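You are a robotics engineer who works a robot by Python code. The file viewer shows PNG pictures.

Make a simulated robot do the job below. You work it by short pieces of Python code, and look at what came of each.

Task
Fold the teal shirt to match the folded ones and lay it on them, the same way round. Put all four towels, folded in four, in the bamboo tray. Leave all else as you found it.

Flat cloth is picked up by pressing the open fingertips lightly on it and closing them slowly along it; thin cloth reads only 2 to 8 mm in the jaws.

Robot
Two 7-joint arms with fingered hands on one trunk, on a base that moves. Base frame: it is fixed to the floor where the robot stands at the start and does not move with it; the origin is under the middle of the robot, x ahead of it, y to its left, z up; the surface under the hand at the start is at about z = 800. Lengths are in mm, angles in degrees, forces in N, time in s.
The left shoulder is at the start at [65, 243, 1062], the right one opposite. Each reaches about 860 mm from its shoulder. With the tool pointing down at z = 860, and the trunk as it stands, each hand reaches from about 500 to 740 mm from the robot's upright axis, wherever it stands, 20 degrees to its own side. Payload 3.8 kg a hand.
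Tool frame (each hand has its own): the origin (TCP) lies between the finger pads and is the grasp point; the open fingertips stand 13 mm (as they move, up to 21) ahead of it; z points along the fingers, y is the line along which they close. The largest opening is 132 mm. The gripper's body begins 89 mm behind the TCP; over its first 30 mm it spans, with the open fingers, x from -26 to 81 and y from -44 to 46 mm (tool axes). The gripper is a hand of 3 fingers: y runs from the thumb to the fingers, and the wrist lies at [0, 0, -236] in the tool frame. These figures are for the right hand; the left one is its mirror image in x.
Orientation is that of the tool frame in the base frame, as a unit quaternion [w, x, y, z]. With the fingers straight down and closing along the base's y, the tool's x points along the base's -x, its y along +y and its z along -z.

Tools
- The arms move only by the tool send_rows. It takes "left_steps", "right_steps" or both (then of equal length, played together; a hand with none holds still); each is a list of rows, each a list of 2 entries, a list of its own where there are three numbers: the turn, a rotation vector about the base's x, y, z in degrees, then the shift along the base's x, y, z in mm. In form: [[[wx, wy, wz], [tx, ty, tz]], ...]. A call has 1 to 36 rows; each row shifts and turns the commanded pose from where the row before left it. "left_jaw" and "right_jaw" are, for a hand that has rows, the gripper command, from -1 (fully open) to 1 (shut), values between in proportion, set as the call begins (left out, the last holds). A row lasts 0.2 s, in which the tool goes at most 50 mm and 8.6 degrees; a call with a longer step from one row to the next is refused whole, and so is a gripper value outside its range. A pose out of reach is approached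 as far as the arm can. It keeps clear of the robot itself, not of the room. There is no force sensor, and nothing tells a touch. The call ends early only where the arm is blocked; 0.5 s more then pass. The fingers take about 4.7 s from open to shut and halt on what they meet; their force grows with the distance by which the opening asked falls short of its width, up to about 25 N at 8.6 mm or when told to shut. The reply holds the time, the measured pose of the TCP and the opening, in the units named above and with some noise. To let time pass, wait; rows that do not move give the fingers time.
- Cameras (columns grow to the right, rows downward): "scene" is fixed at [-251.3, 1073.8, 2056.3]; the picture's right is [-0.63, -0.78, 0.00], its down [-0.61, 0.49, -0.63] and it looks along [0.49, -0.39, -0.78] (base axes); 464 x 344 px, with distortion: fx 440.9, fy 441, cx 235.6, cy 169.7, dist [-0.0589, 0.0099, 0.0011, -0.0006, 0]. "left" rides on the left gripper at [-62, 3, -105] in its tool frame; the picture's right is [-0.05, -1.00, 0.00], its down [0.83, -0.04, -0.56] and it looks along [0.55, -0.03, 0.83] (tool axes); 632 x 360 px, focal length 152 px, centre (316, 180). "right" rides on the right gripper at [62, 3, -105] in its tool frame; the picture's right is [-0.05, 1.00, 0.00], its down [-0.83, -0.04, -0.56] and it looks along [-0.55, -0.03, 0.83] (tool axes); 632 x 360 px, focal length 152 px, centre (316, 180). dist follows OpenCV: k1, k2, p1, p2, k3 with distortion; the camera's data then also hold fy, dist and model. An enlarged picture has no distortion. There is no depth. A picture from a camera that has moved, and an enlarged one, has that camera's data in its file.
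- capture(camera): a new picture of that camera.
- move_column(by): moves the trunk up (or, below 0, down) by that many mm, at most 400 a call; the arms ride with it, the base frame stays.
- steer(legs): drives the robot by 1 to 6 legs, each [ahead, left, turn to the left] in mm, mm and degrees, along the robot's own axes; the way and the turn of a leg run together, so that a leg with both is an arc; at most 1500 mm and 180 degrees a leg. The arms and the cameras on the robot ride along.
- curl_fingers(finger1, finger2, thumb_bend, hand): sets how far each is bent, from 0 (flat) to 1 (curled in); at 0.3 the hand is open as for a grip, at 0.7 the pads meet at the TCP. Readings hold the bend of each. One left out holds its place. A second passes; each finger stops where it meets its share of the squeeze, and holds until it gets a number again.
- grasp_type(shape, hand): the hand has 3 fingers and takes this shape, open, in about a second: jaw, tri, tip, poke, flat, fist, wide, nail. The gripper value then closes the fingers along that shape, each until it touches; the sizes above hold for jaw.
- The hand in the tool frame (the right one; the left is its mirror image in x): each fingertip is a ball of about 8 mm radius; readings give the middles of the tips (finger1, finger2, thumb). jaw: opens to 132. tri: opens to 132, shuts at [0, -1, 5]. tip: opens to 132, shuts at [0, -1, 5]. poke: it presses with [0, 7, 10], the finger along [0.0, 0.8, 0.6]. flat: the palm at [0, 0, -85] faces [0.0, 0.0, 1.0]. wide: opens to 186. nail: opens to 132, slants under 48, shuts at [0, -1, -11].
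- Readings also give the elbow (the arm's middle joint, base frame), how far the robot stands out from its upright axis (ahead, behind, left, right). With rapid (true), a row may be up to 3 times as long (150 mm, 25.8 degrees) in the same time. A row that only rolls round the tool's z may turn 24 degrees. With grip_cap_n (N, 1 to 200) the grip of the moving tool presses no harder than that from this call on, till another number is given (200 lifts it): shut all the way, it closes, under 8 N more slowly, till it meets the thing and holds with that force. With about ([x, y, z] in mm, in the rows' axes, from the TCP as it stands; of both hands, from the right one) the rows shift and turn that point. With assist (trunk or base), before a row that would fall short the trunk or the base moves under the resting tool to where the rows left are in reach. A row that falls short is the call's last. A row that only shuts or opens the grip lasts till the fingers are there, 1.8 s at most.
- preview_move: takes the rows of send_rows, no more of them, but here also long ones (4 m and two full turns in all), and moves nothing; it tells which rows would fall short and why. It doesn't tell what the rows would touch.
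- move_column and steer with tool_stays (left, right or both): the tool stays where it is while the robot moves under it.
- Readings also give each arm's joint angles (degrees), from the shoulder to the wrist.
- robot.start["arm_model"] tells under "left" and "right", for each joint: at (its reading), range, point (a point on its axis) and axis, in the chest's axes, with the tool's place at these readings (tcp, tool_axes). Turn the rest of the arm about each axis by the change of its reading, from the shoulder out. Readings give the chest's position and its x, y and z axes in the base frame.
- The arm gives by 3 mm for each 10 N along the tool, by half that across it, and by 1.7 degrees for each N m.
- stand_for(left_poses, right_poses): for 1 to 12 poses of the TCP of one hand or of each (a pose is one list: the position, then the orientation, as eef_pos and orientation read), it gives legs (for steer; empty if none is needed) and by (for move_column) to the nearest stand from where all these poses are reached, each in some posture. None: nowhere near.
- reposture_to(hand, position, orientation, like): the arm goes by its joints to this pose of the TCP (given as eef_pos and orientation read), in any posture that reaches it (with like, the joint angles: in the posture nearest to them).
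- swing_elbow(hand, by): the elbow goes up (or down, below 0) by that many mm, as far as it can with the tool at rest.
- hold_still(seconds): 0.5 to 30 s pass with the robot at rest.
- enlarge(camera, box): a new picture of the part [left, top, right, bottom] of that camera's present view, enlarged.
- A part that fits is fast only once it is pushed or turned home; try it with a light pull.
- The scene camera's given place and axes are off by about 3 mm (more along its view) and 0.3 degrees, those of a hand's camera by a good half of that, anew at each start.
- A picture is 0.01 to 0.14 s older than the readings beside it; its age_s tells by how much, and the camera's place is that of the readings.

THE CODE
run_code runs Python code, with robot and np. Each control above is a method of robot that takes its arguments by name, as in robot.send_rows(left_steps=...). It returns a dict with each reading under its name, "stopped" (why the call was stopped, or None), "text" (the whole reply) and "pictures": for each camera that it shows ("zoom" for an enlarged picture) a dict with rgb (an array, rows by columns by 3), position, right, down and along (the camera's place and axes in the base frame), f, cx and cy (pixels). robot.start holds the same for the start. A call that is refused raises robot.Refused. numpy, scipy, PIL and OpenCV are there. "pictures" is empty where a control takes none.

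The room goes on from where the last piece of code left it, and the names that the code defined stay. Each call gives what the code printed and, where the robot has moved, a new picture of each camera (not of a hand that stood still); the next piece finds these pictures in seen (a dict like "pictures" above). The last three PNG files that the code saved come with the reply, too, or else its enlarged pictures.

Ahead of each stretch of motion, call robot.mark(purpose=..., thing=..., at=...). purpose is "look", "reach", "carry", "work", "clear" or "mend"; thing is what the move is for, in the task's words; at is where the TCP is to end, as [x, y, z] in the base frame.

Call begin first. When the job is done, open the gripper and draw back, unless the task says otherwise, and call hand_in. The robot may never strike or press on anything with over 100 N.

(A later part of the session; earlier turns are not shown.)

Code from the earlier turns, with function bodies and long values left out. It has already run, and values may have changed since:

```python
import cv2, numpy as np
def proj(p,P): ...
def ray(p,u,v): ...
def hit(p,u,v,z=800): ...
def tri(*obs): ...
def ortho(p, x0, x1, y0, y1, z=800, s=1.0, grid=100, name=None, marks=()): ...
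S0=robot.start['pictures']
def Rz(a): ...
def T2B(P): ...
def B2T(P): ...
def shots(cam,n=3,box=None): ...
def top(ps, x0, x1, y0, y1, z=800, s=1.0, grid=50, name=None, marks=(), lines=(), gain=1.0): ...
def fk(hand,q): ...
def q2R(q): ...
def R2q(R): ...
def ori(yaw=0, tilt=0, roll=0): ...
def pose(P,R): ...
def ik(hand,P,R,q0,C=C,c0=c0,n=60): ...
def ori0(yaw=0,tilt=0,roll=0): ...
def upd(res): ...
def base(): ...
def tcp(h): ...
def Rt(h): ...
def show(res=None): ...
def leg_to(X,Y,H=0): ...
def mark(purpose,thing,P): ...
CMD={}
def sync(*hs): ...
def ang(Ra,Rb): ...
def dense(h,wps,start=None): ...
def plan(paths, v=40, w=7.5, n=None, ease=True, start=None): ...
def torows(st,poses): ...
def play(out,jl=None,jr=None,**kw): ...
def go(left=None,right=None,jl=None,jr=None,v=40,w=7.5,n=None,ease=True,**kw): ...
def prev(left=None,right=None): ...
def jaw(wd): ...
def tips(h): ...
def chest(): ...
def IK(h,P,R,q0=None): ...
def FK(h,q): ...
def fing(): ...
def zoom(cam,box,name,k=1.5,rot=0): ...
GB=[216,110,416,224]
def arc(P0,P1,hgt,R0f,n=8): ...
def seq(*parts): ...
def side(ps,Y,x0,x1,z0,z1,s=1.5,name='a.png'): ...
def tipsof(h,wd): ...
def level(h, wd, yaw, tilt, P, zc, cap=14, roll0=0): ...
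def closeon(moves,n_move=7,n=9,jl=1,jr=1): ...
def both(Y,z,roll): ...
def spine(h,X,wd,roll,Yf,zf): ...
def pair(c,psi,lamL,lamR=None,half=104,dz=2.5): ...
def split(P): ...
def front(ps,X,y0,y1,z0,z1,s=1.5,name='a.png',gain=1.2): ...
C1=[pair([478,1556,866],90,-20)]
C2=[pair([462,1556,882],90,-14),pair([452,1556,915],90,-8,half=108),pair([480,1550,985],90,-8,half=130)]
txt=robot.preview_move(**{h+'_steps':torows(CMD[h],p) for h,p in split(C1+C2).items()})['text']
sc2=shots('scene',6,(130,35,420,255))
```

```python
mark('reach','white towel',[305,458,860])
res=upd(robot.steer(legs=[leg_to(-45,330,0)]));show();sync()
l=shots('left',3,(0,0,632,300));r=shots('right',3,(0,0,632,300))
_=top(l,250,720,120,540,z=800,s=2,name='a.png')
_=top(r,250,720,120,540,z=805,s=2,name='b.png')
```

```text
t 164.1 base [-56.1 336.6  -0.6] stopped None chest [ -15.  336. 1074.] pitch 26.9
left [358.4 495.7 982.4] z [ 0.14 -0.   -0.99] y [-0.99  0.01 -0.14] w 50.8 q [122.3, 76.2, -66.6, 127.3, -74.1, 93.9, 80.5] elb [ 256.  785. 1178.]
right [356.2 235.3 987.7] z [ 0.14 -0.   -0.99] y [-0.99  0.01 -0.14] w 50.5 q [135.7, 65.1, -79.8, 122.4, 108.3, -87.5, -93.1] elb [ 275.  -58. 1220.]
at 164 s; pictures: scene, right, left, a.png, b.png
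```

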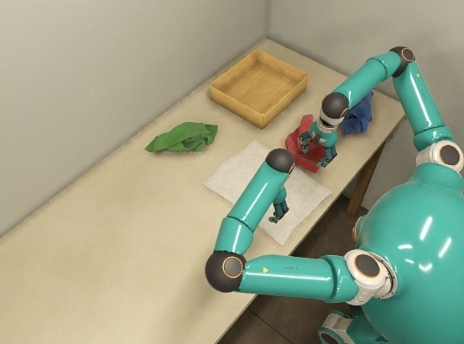

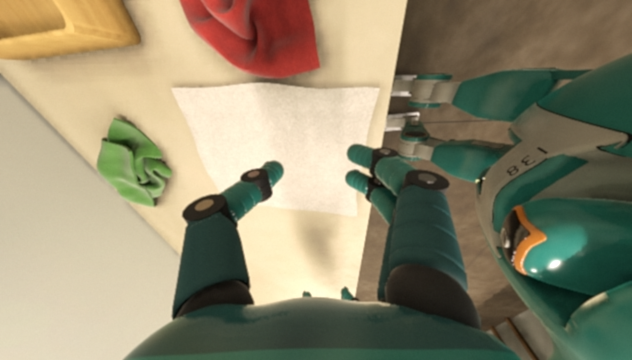

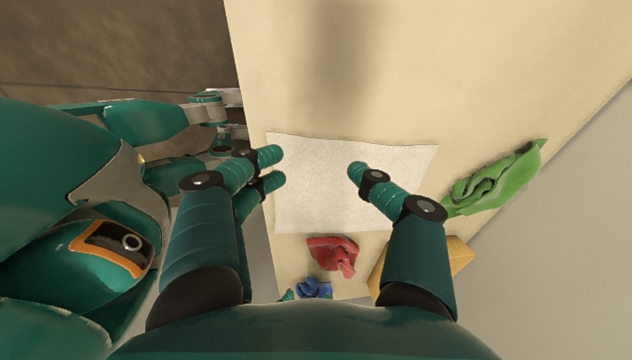

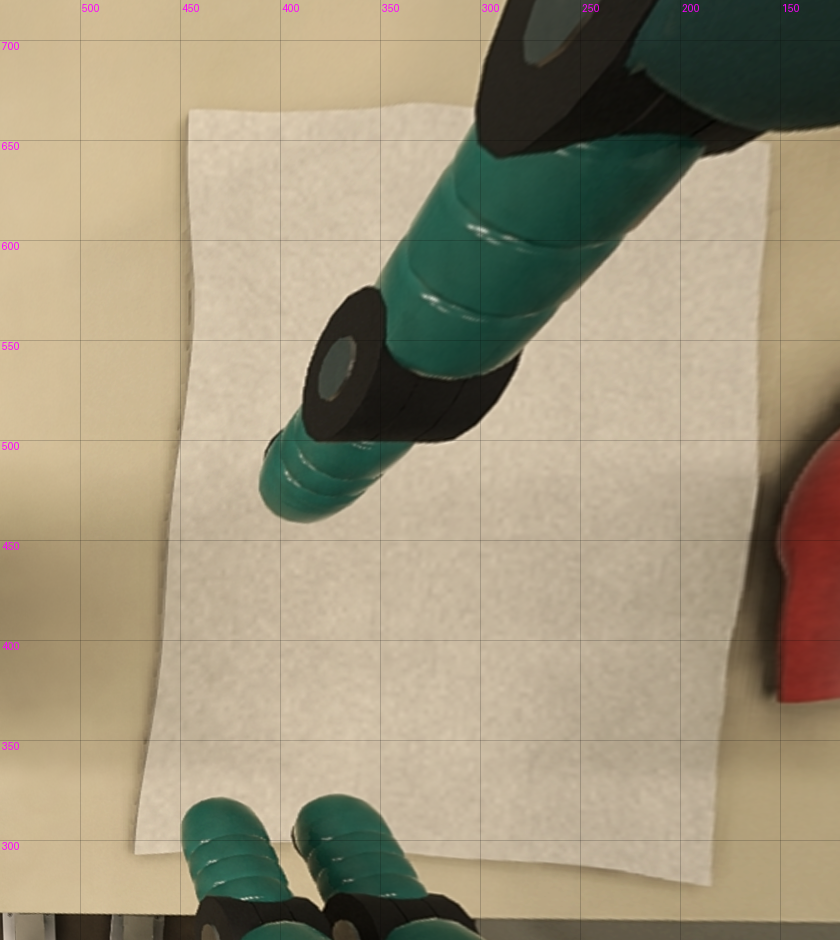

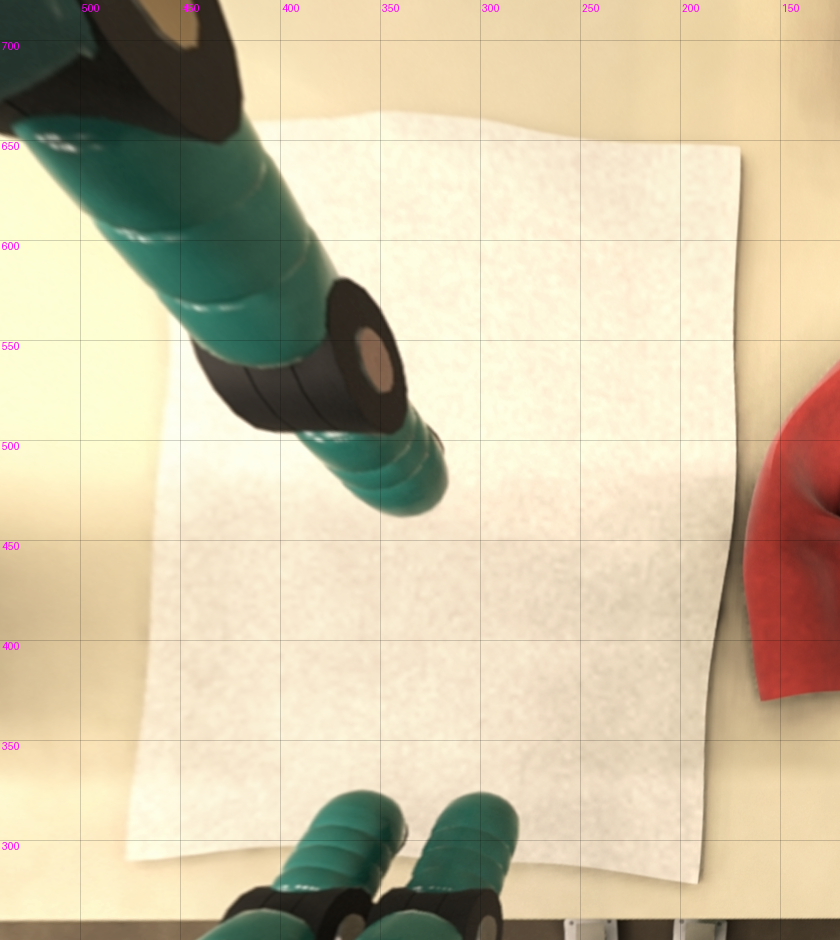

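```python
mark('reach','white towel',[316,451.5,813])
RW=ori(86.3,-1.5)
Lw=[([318,452,860],RW),([316,451.5,826],RW),([316,451.5,813],RW)];Rw=[([305,209,864],RW),([303.5,208.5,830],RW),([303.5,208.5,817],RW)]
def ok(left=None,right=None):
    a={}
    for h,p in(('left',left),('right',right)):
        if p:a[h+'_steps']=torows(CMD[h],[(np.array(x,float),R) for x,R in p])
    t=robot.preview_move(**a)['text']
    if not t.startswith('every'): print(t[:600]);return False
    return True
if ok(Lw,Rw):
    go(left=Lw,right=Rw,jl=jaw(26),jr=jaw(26),n=12);fing()
    _=zoom('left',GB,'a.png');_=zoom('right',GB,'b.png')
```

```text
rows 12 err {'left': [0.9, 0.1, 3.3, np.float64(0.4)], 'right': [0.1, 0.5, 2.7, np.float64(0.4)]} w 27.0 26.7 stopped None
left [[-12.3, 20.6, 5.2], [11.8, 20.8, 5.2], [0.3, -21.0, 3.1]] [0.62, 0.62, 0.62] tipz [811.5 811.6 812.8]
right [[12.7, 20.9, 4.9], [-12.3, 21.4, 4.9], [0.2, -22.2, 4.4]] [0.62, 0.62, 0.62] tipz [815.2 815.2 814.9]
at 167 s; pictures: scene, right, left, a.png, b.png
```

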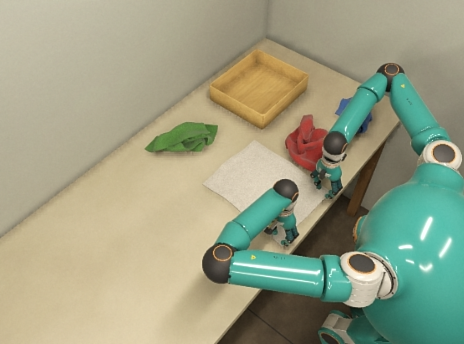

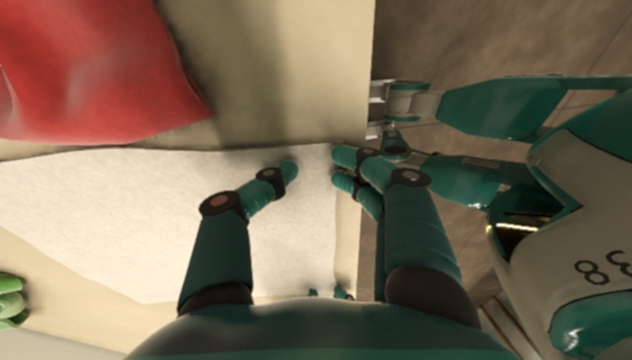

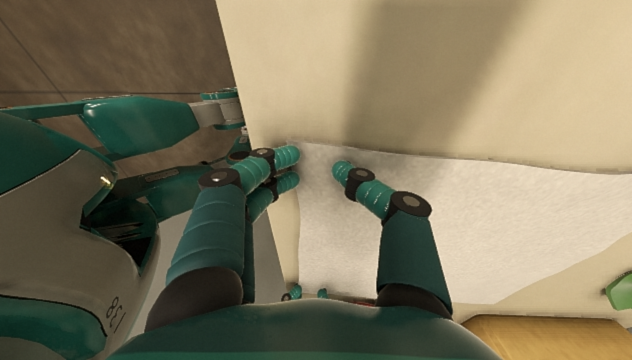

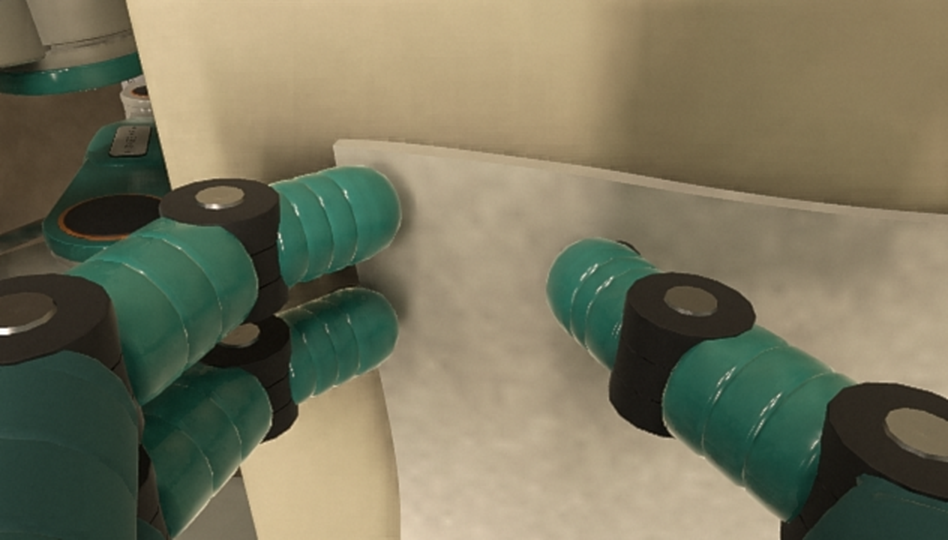

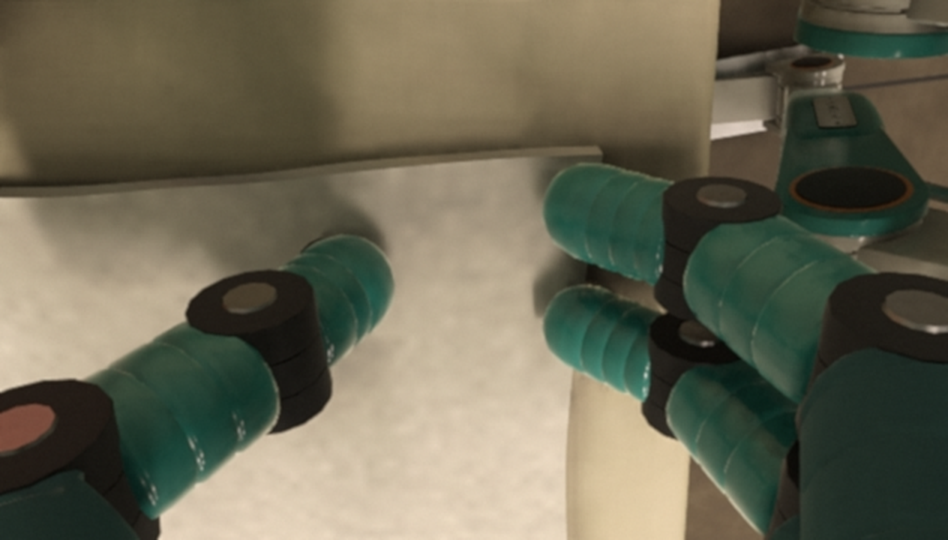

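```python
RW=ori(86.3,-2.5)
closeon({'left':([326,451,813.5],RW),'right':([313.5,208,817.3],RW)},n_move=4,n=7)
fing()
_=zoom('left',GB,'a.png');_=zoom('right',GB,'b.png')
```

```text
rows 7 err {'left': [-0.1, 0.1, 3.7, np.float64(0.2)], 'right': [0.1, 1.4, 2.9, np.float64(0.3)]} w 1.2 0.0 stopped None
left [[-11.9, 6.1, 5.1], [11.8, 5.1, 6.0], [-0.1, -12.2, 4.3]] [0.7, 0.71, 0.68] tipz [812.3 811.5 812.4]
right [[11.7, 5.2, 6.2], [-12.1, 6.3, 5.2], [0.0, -8.5, 3.9]] [0.71, 0.71, 0.69] tipz [814.3 815.2 816. ]
at 169 s; pictures: scene, right, left, a.png, b.png
```

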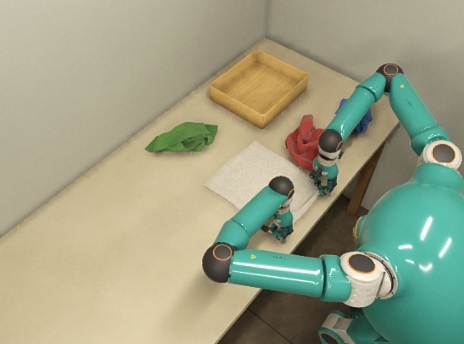

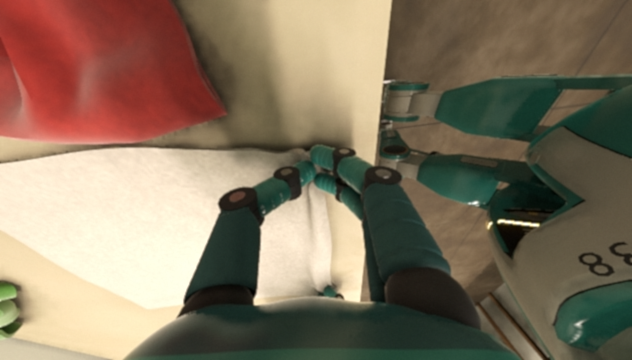

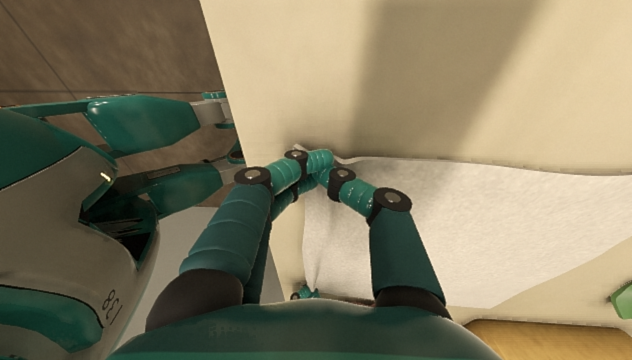

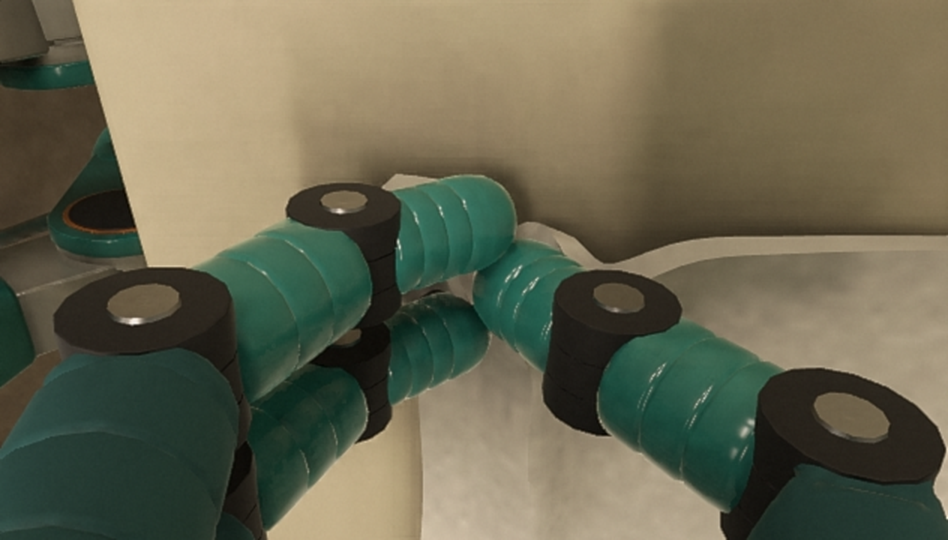

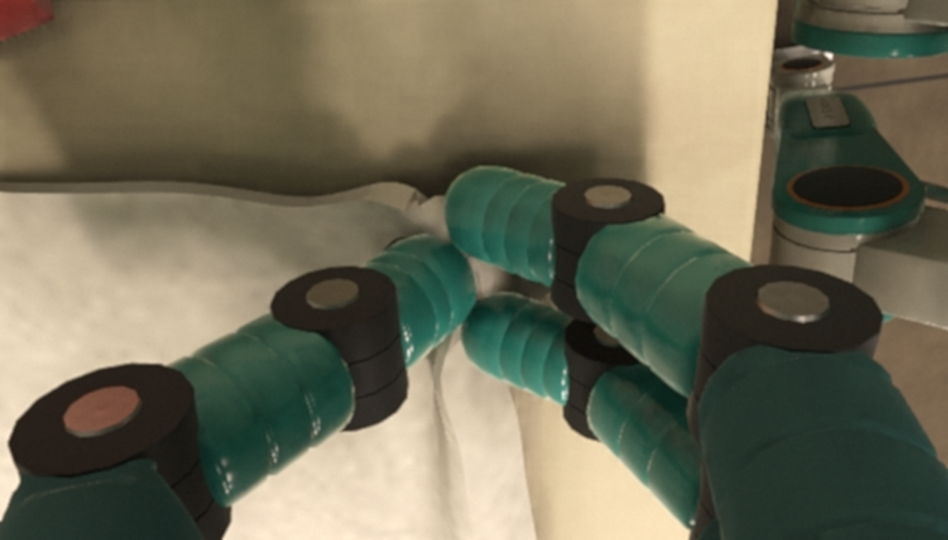

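```python
mark('work','white towel',[335,450,840])
go(left=[([334,450.5,840],RW)],right=[([321.5,207.5,844],RW)],n=4);fing()
_=zoom('left',GB,'a.png');_=zoom('right',GB,'b.png')
```

```text
rows 4 err {'left': [-0.2, 0.6, 0.6, np.float64(0.2)], 'right': [-0.6, 1.1, 0.3, np.float64(0.3)]} w 0.0 0.0 stopped None
left [[-12.2, -3.7, 0.7], [11.8, -3.6, 2.2], [-0.1, -1.8, 0.1]] [0.75, 0.75, 0.73] tipz [839.7 838.3 840.4]
right [[12.4, 4.1, 6.2], [-12.4, 5.9, 4.4], [-0.3, -7.3, 3.1]] [0.71, 0.71, 0.7] tipz [838.4 840.1 840.9]
at 171 s; pictures: scene, right, left, a.png, b.png
```

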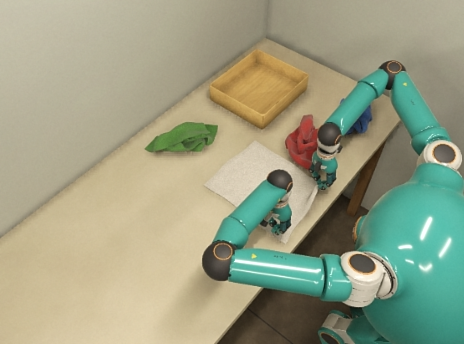

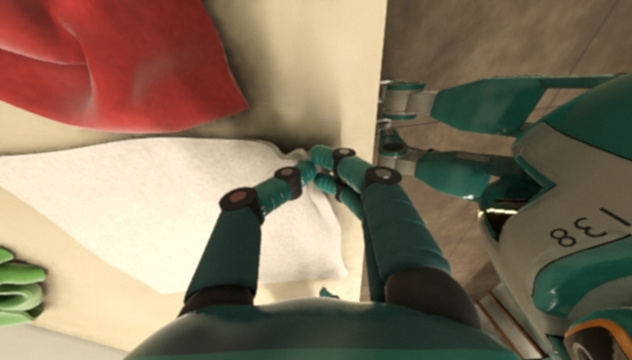

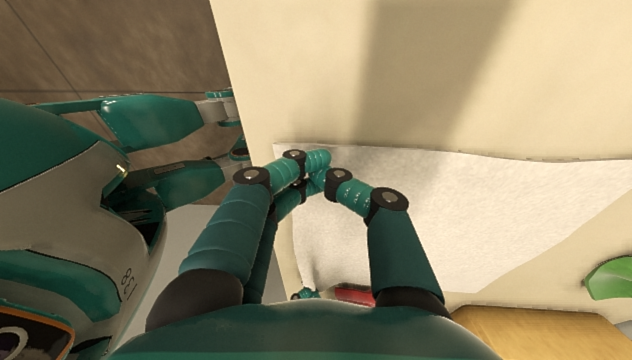

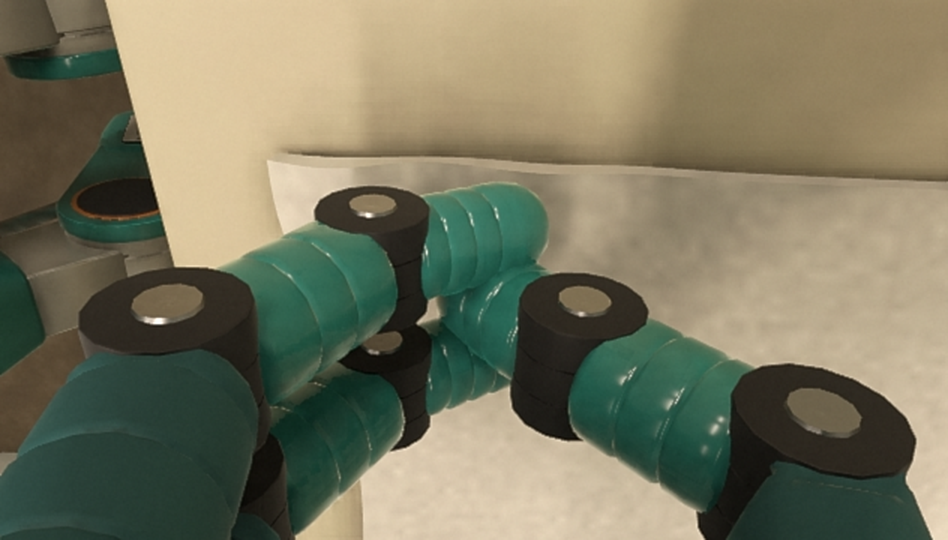

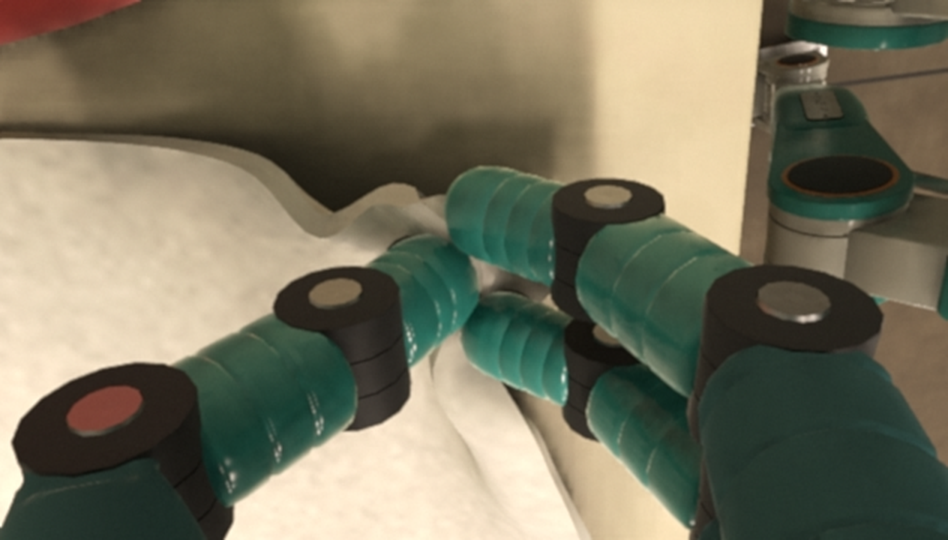

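```python
p=robot.enlarge(camera='left',box=GB)['pictures']['zoom']
cn=B2T(hit(p,268/1.5,160/1.5,803));c2=B2T(hit(p,900/1.5,183/1.5,803));c3=B2T(hit(p,362/1.5,530/1.5,803));print(cn.round(1),c2.round(1),c3.round(1))
P=np.array([cn[0]+7+27,cn[1]-2-20,813.5]);print(P)
mark('mend','white towel',P)
go(left=[(P+[2,0,24],RW),(P+[0,0,12],RW),(P,RW)],jl=jaw(38),n=10);fing()
_=zoom('left',GB,'a.png')
closeon({'left':(P+[15,-1,0],RW)},n_move=6,n=9);fing()
_=zoom('left',GB,'b.png')
```

```text
[289.2 459.5 803. ] [418.2 455.3 803. ] [297.6 346.5 803. ]
[323.21779689 437.49077422 813.5       ]
rows 10 err {'left': [1.1, 0.5, 3.2, np.float64(0.5)]} w 37.8 0.0 stopped None
left [[-11.2, 26.7, 4.7], [11.8, 26.6, 4.8], [-0.2, -27.0, 3.9]] [0.59, 0.58, 0.59] tipz [812.9 812.9 811.8]
right [[12.4, 4.1, 6.2], [-12.4, 5.9, 4.4], [-0.3, -7.3, 3.1]] [0.71, 0.71, 0.7] tipz [838.4 840.  840.9]
rows 9 err {'left': [0.5, -0.5, 3.0, np.float64(0.3)]} w 1.6 0.0 stopped None
left [[-12.2, 5.1, 4.9], [12.3, 6.3, 4.6], [0.9, -11.6, 4.1]] [0.71, 0.71, 0.68] tipz [811.7 812.3 811.9]
right [[12.4, 4.1, 6.2], [-12.4, 5.9, 4.4], [-0.3, -7.3, 3.1]] [0.71, 0.71, 0.7] tipz [838.3 840.  840.8]
at 175 s; pictures: scene, left, a.png, b.png
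```

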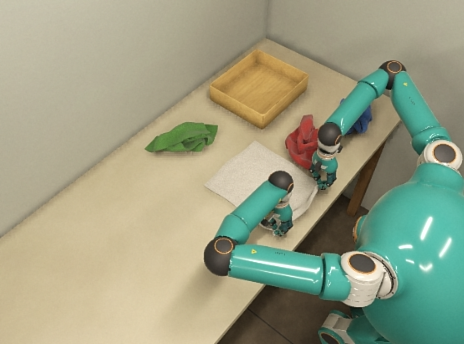

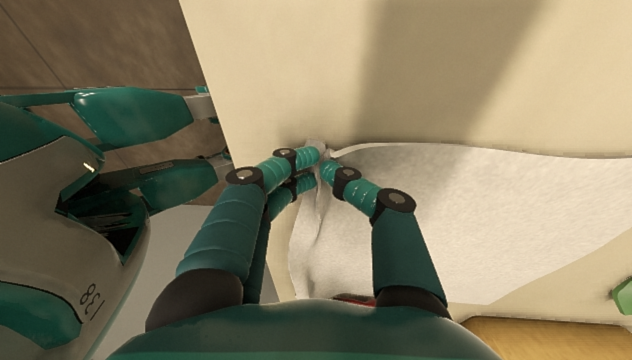

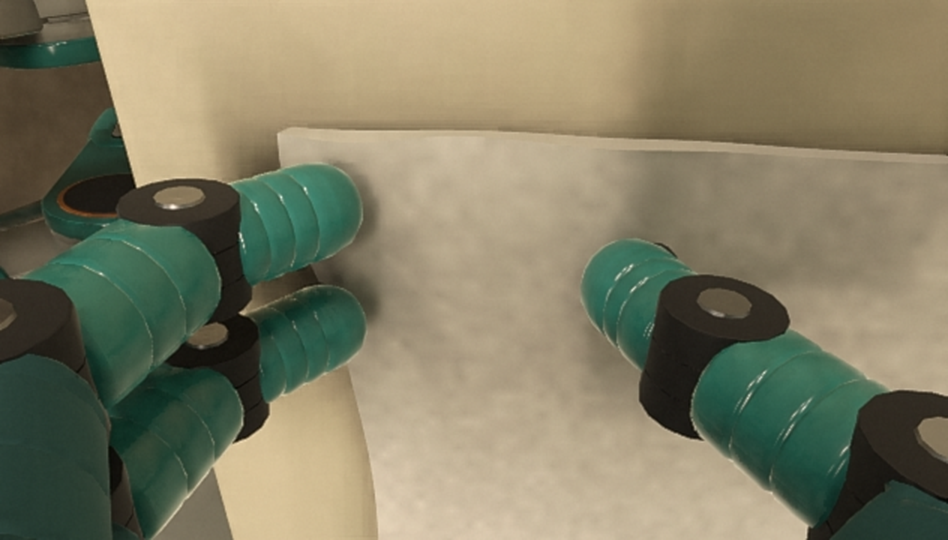

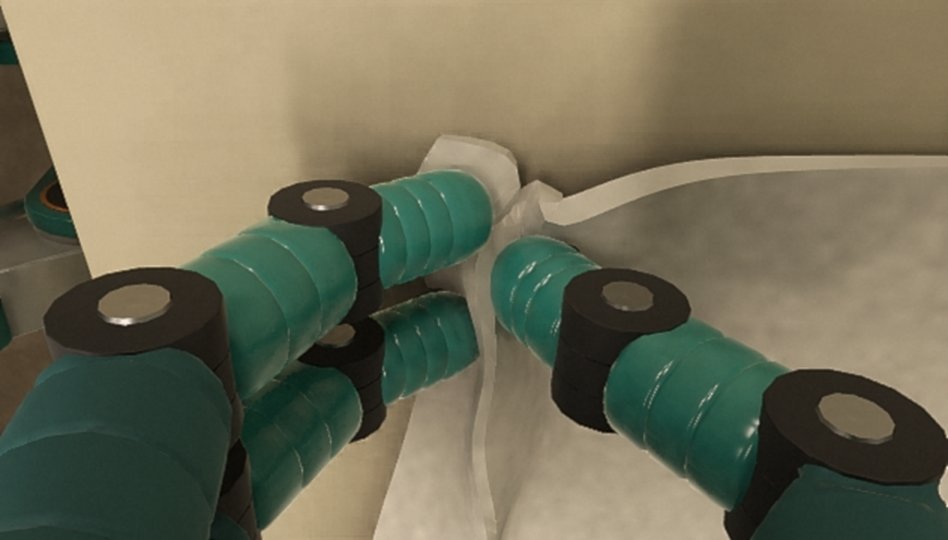

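```python
mark('work','white towel',[606,425,826])
go(left=[([352,437,850],ori(86.3,-5)),([415,436,918],ori(86.3,-15))],right=[([338,206,858],ori(86.3,-5)),([400,202,924],ori(86.3,-15))],v=26);fing()
b=base();res=upd(robot.steer(legs=[leg_to(b[0]+122,b[1]-8,0)]));show();sync()
l=shots('left',3,(0,0,632,300));r=shots('right',3,(0,0,632,300))
_=top(l,400,720,120,540,z=802,s=2,name='a.png')
_=top(r,400,720,120,540,z=806,s=2,name='b.png')
```

```text
rows 8 err {'left': [0.2, -0.5, -0.0, np.float64(0.2)], 'right': [-0.7, 0.7, 0.6, np.float64(0.4)]} w 0.9 0.0 stopped None
left [[-12.0, 4.4, 5.3], [11.6, 5.2, 4.3], [-0.5, -10.2, 3.2]] [0.71, 0.71, 0.68] tipz [913.8 915.4 912.3]
right [[12.4, 4.1, 6.2], [-12.4, 5.9, 4.4], [-0.3, -7.3, 3.1]] [0.71, 0.71, 0.7] tipz [919.9 921.6 919.7]
t 179.2 base [ 6.54e+01  3.26e+02 -3.00e-01] stopped None chest [ 107.  329. 1074.] pitch 26.8
left [537.1 432.3 917.4] z [-0.26 -0.01 -0.97] y [-0.96  0.06  0.26] w 0.9 q [116.0, 54.8, -73.4, 93.8, -68.1, 98.7, 63.5] elb [ 447.  691. 1128.]
right [523.1 198.8 923.6] z [-0.26 -0.01 -0.97] y [-0.97  0.05  0.26] w 0.0 q [124.4, 60.7, -85.4, 98.8, 117.8, -92.6, -113.2] elb [ 427.  -54. 1168.]
at 180 s; pictures: scene, right, left, a.png, b.png
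```

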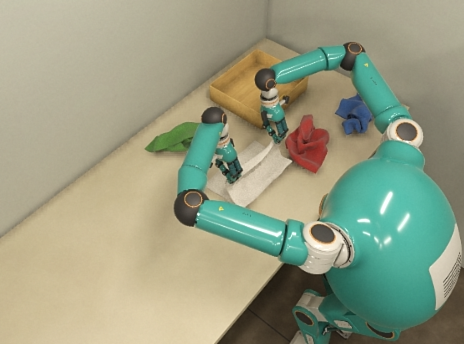

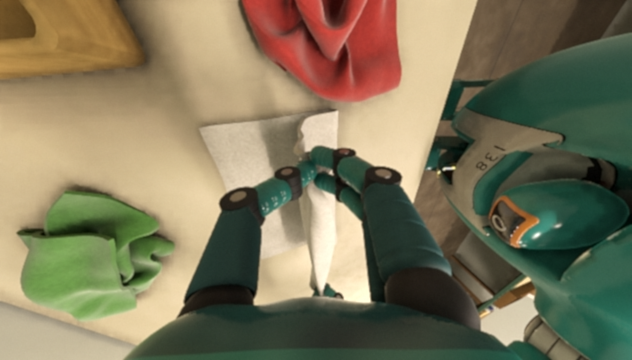

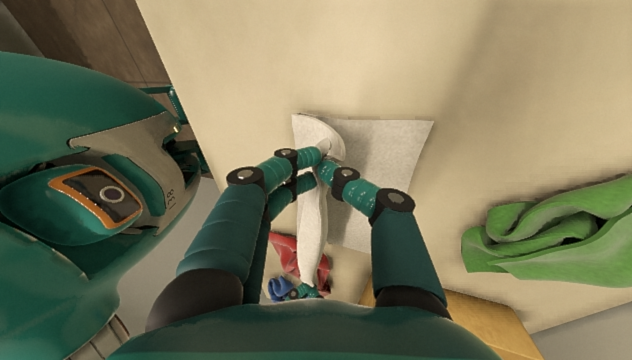

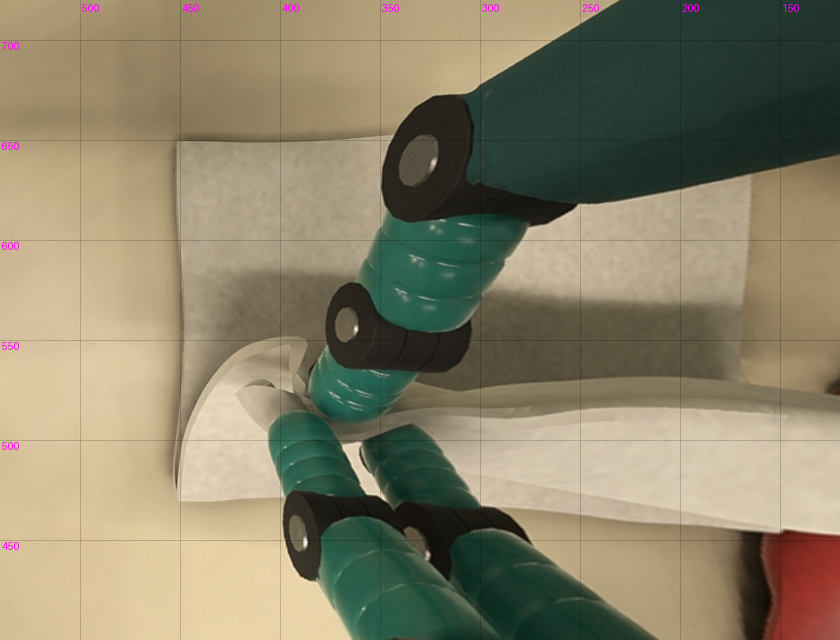

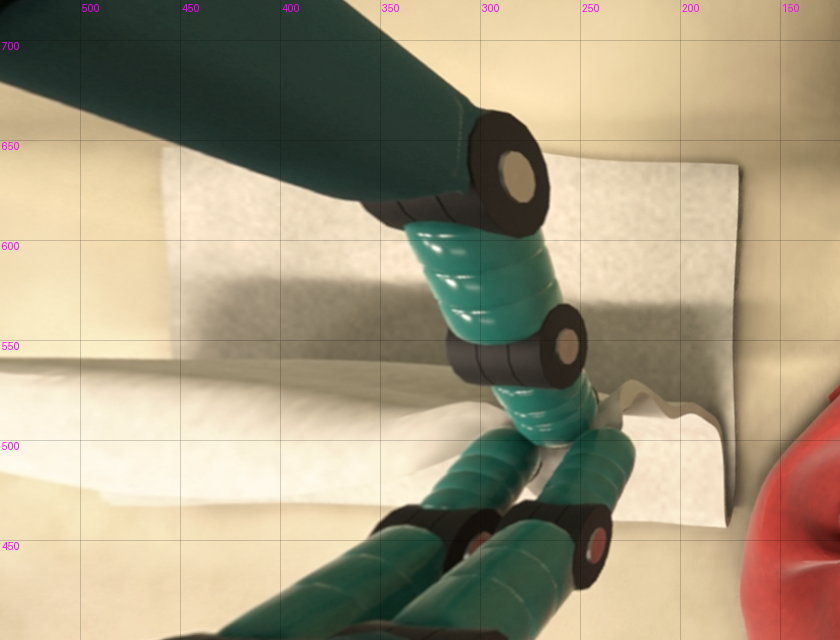

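```python
Lw=[([570,431.5,872],ori(87.5,-26)),([597,431,826],ori(87.5,-33))];Rw=[([566,193,876],ori(87.5,-26)),([599,190.5,830],ori(87.5,-33))]
Lc=[([598,431,831],ori(87.5,-33))];Rc=[([600,190.5,835],ori(87.5,-33))]
Ld=[([622,430,828],ori(87.5,-15)),([655,429,832],ori(87.5,-5)),([665,428,890],ori(87.5,0))];Rd=[([624,189.5,832],ori(87.5,-15)),([648,189,836],ori(87.5,-5)),([650,200,900],ori(87.5,0))]
if ok(Lw+Lc+Ld,Rw+Rc+Rd):
    go(left=Lw,right=Rw,v=24);fing()
    _=zoom('left',GB,'a.png');_=zoom('right',GB,'b.png')
```

```text
rows 8 err {'left': [-0.5, -0.4, 0.4, np.float64(0.2)], 'right': [-1.1, 0.3, 0.3, np.float64(0.4)]} w 0.6 0.0 stopped None
left [[-12.2, 1.9, 4.1], [11.6, 5.2, 4.3], [-0.4, -10.0, 2.5]] [0.73, 0.71, 0.69] tipz [823.7 825.9 818.9]
right [[12.4, 4.1, 6.2], [-12.4, 5.9, 4.4], [0.3, -7.5, 1.8]] [0.71, 0.71, 0.7] tipz [827.6 829.6 824.7]
at 182 s; pictures: scene, right, left, a.png, b.png
```

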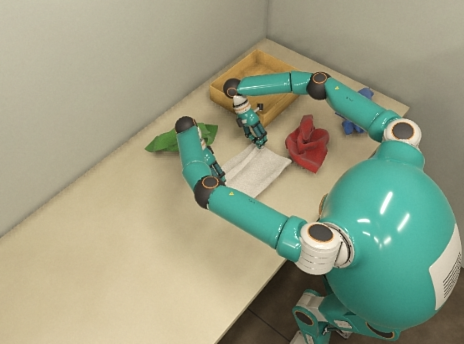

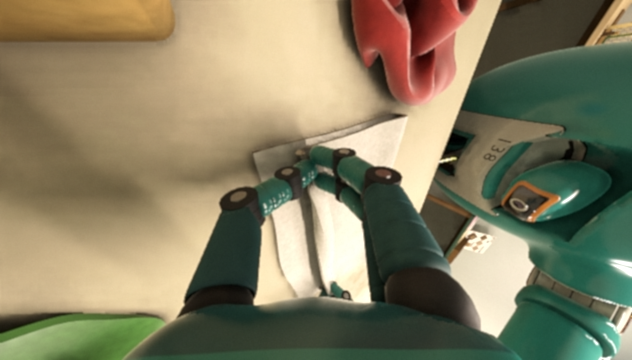

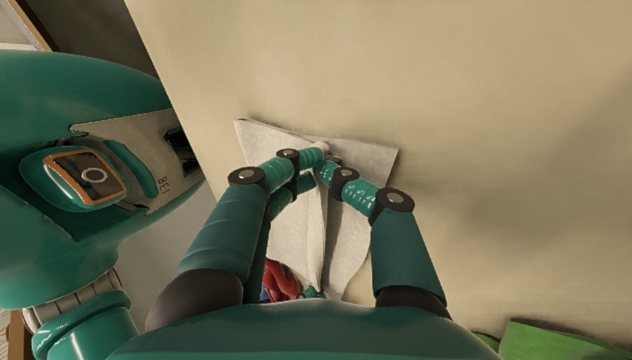

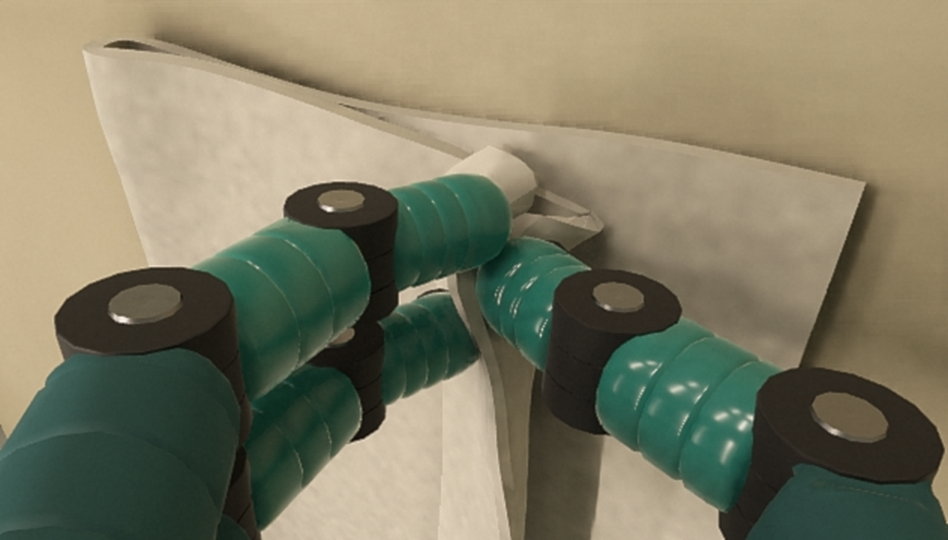

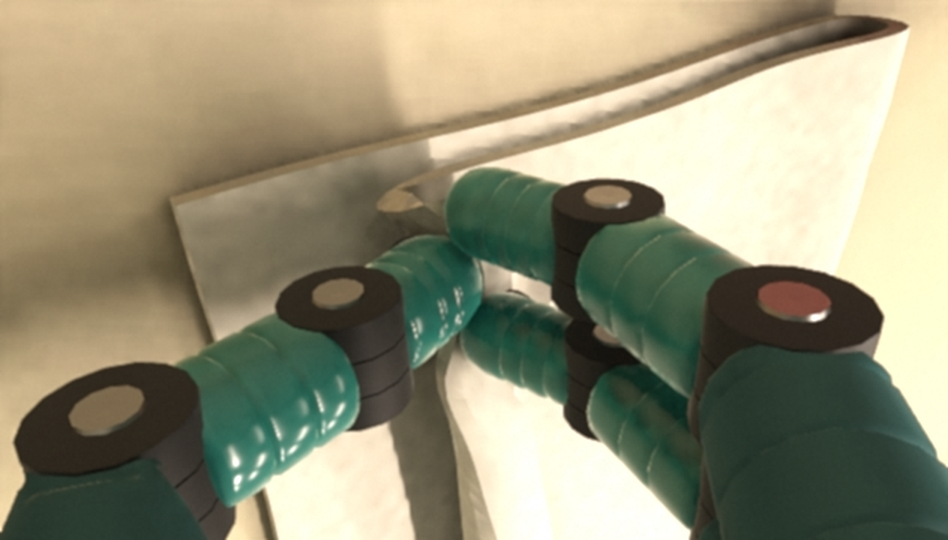

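```python
mark('clear','white towel',[665,428,890])
play(seq(({'left':Lc,'right':Rc},dict(n=4,ease=False)),({'left':Ld,'right':Rd},dict(n=10))),jl=jaw(30),jr=jaw(30))
l=shots('left',3,(0,0,632,300));r=shots('right',3,(0,0,632,300))
_=top(l,400,720,120,540,z=805,s=2,name='a.png')
_=top(r,400,720,120,540,z=809,s=2,name='b.png')
```

```text
rows 14 err {'left': [0.1, 0.6, 0.6, np.float64(0.4)], 'right': [-0.3, 0.2, 0.8, np.float64(0.3)]} w 30.4 30.1 stopped None
at 185 s; pictures: scene, right, left, a.png, b.png
```

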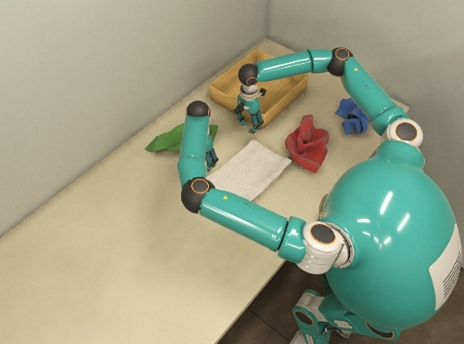

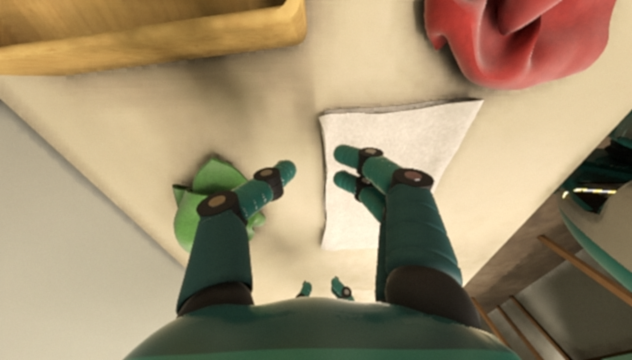

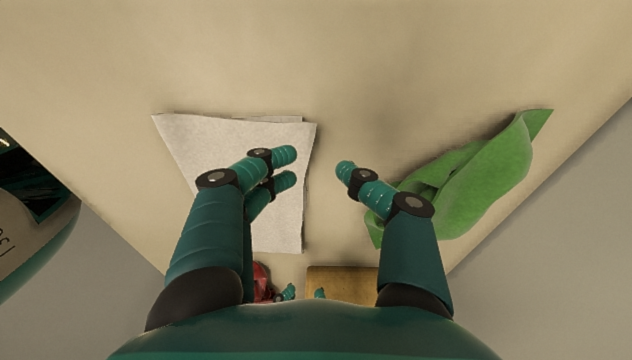

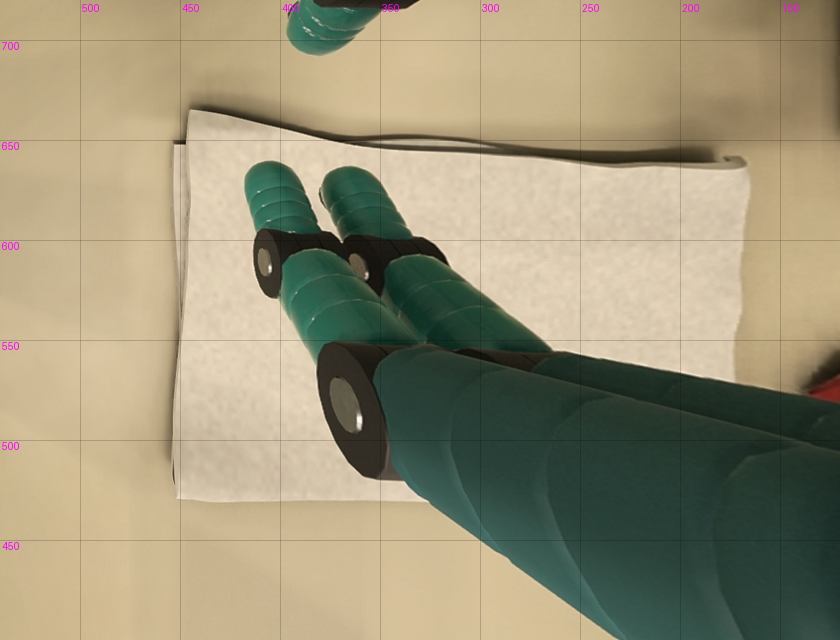

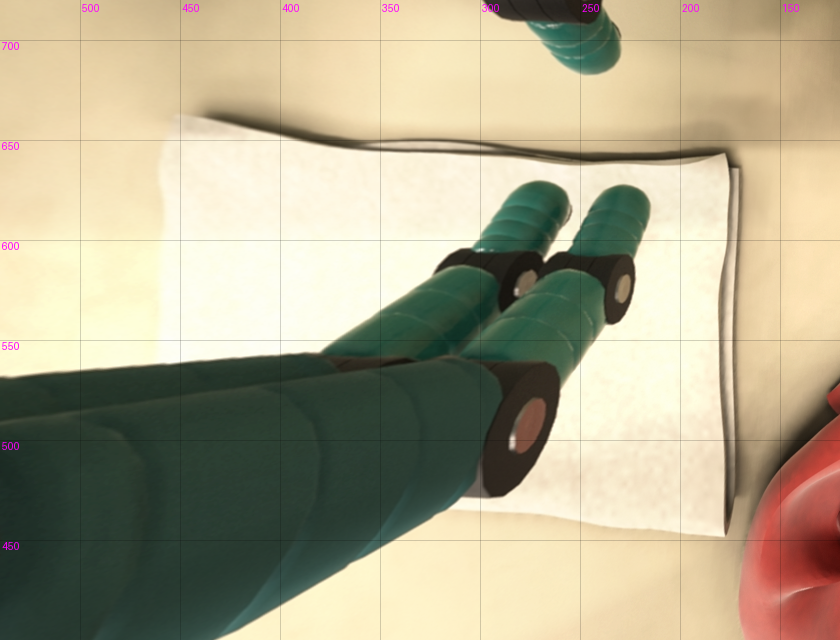

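```python
ps=robot.capture(camera='scene')['pictures']['scene']
for uv in((362,205),(385,220),(440,254)): print(B2T(hit(S0['scene'],*uv,0)).round(0))
print([B2T(hit(S0['scene'],*uv,800)).round(0) for uv in((267,38),(409,107))])
mark('reach','white towel',[630,428,890])
Lw=[([570,509,890],ori(0,0))];Rw=[([540,330,905],ori(45,0)),([432,509,894],ori(0,0))]
Lw=[([625,480,895],ori(45,0))]+Lw
if ok(Lw,Rw):
    go(left=Lw,right=Rw,jl=jaw(38),jr=jaw(38),v=38)
    res=upd(robot.steer(legs=[leg_to(125,245,0)]));show();sync()
    l=shots('left',3,(0,0,632,300));r=shots('right',3,(0,0,632,300))
    _=top(l,420,720,120,540,z=805,s=2,name='a.png',marks=tips('left'))
    _=top(r,420,720,120,540,z=809,s=2,name='b.png',marks=tips('right'))
```

```text
[ 305. -432.    0.]
[ 156. -424.    0.]
[-171. -418.    0.]
[array([1014., -411.,  800.]), array([ 265., -399.,  800.])]
rows 14 err {'left': [0.1, 0.6, 0.5, np.float64(0.3)], 'right': [-0.5, 0.6, 0.3, np.float64(0.1)]} w 37.5 37.8 stopped None
t 189.9 base [123.3 247.    0.5] stopped None chest [ 165.  248. 1074.] pitch 26.8
left [628.1 431.3 890.3] z [ 0. -0. -1.] y [-0.01  1.   -0.  ] w 37.5 q [110.2, 68.4, -72.2, 105.7, -82.5, 90.0, -27.1] elb [ 462.  682. 1121.]
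right [489.6 429.6 894.5] z [-0.  0. -1.] y [-0.01  1.    0.  ] w 37.8 q [141.5, 13.6, -91.6, 84.0, 114.6, -74.1, 4.9] elb [ 490.  139. 1200.]
at 190 s; pictures: scene, right, left, a.png, b.png
```

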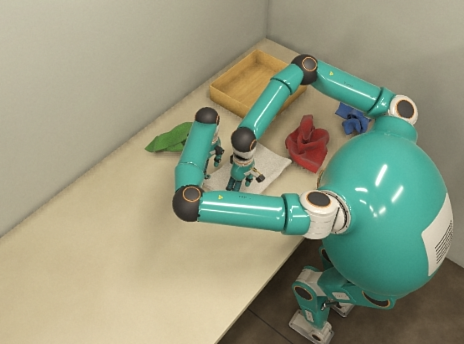

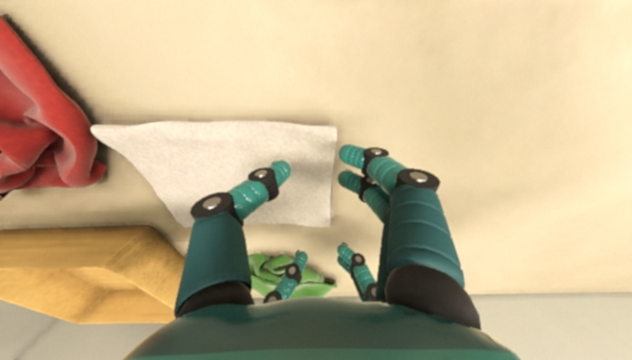

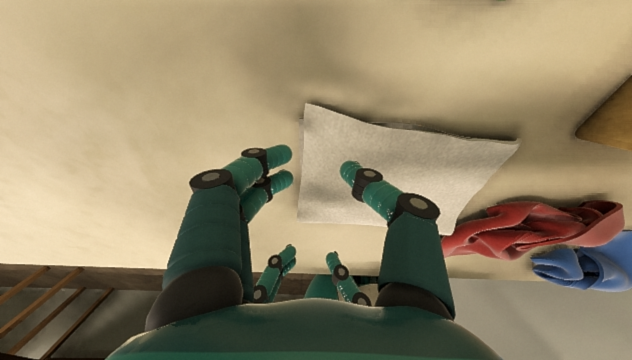

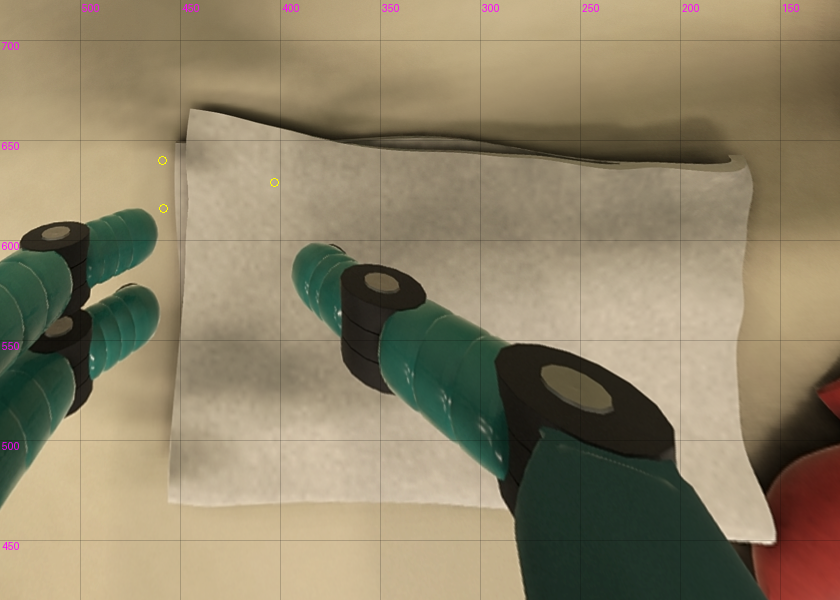

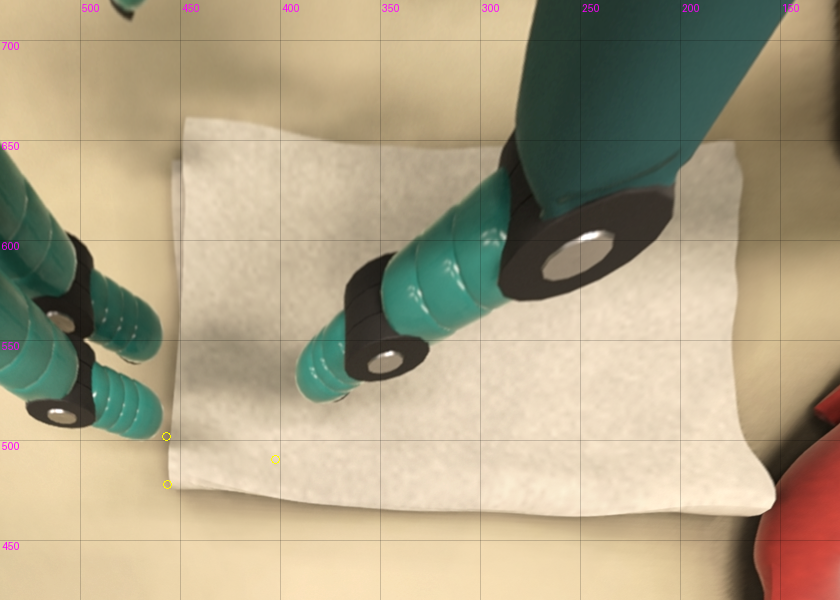

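```python
mark('reach','white towel',[631,415,817])
RS=ori(-1,0,1)
go(left=[([631,416,835],RS),([631,415,816.5],RS)],right=[([497,422,842],RS),([497,421,821],RS)],n=8);fing()
```

```text
rows 8 err {'left': [0.1, -0.1, 2.4, np.float64(0.2)], 'right': [-0.1, 0.5, 2.1, np.float64(0.2)]} w 38.1 38.8 stopped None
left [[-12.2, 27.4, 5.5], [12.0, 27.1, 4.6], [-0.5, -28.6, 4.0]] [0.59, 0.59, 0.58] tipz [813.8 814.7 814.4]
right [[11.9, 26.8, 4.9], [-12.3, 26.1, 5.1], [-0.3, -27.4, 3.4]] [0.59, 0.59, 0.58] tipz [818.7 818.5 819.2]
at 192 s; pictures: scene, right, left
```

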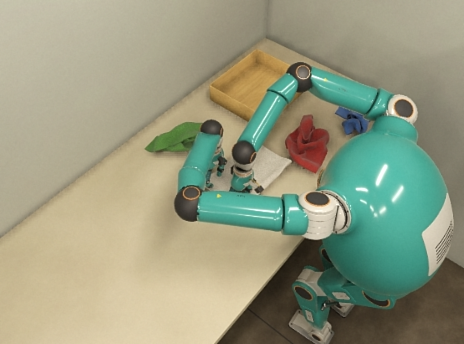

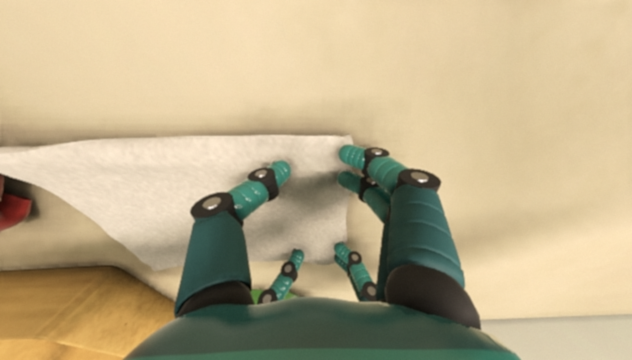

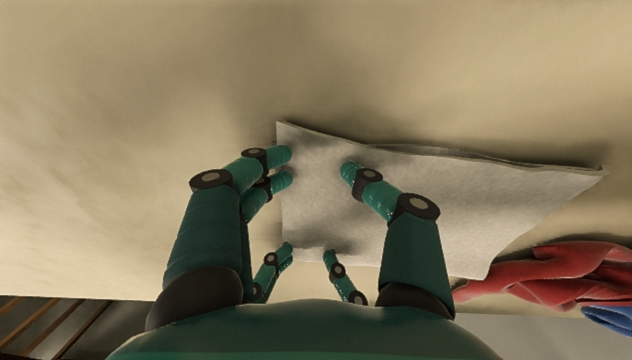

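```python
closeon({'left':([631,400,816.3],RS),'right':([497,406,820.6],RS)},n_move=6,n=9);fing()
_=zoom('left',GB,'a.png')
mark('work','white towel',[622,230,832])
go(left=[([630,385,852],ori(-1,0,4))],right=[([496,391,856],ori(-1,0,4))],n=4);fing()
_=zoom('left',[166,90,466,290],'b.png');_=zoom('right',[166,90,466,290],'c.png')
```

```text
rows 9 err {'left': [-0.5, 0.8, 4.0, np.float64(0.4)], 'right': [0.6, 1.6, 3.5, np.float64(0.3)]} w 4.0 3.4 stopped None
left [[-11.5, 10.1, 5.8], [12.0, 9.7, 5.1], [0.1, -9.8, 3.9]] [0.69, 0.69, 0.69] tipz [814.7 815.4 816.2]
right [[12.3, 11.2, 5.6], [-12.2, 9.8, 6.4], [-0.5, -12.3, 4.7]] [0.68, 0.69, 0.69] tipz [818.7 817.9 819.2]
rows 4 err {'left': [-0.6, 0.2, 0.5, np.float64(0.3)], 'right': [0.3, 0.6, -0.1, np.float64(0.1)]} w 3.4 2.8 stopped None
left [[-12.2, 9.6, 5.5], [12.0, 9.7, 5.1], [0.1, -9.8, 3.9]] [0.69, 0.69, 0.69] tipz [847.6 848.1 847.9]
right [[11.7, 9.2, 4.4], [-11.7, 9.5, 5.0], [-0.2, -9.8, 4.6]] [0.69, 0.69, 0.69] tipz [852.1 851.6 850.6]
at 196 s; pictures: scene, right, left, a.png, b.png, c.png
```

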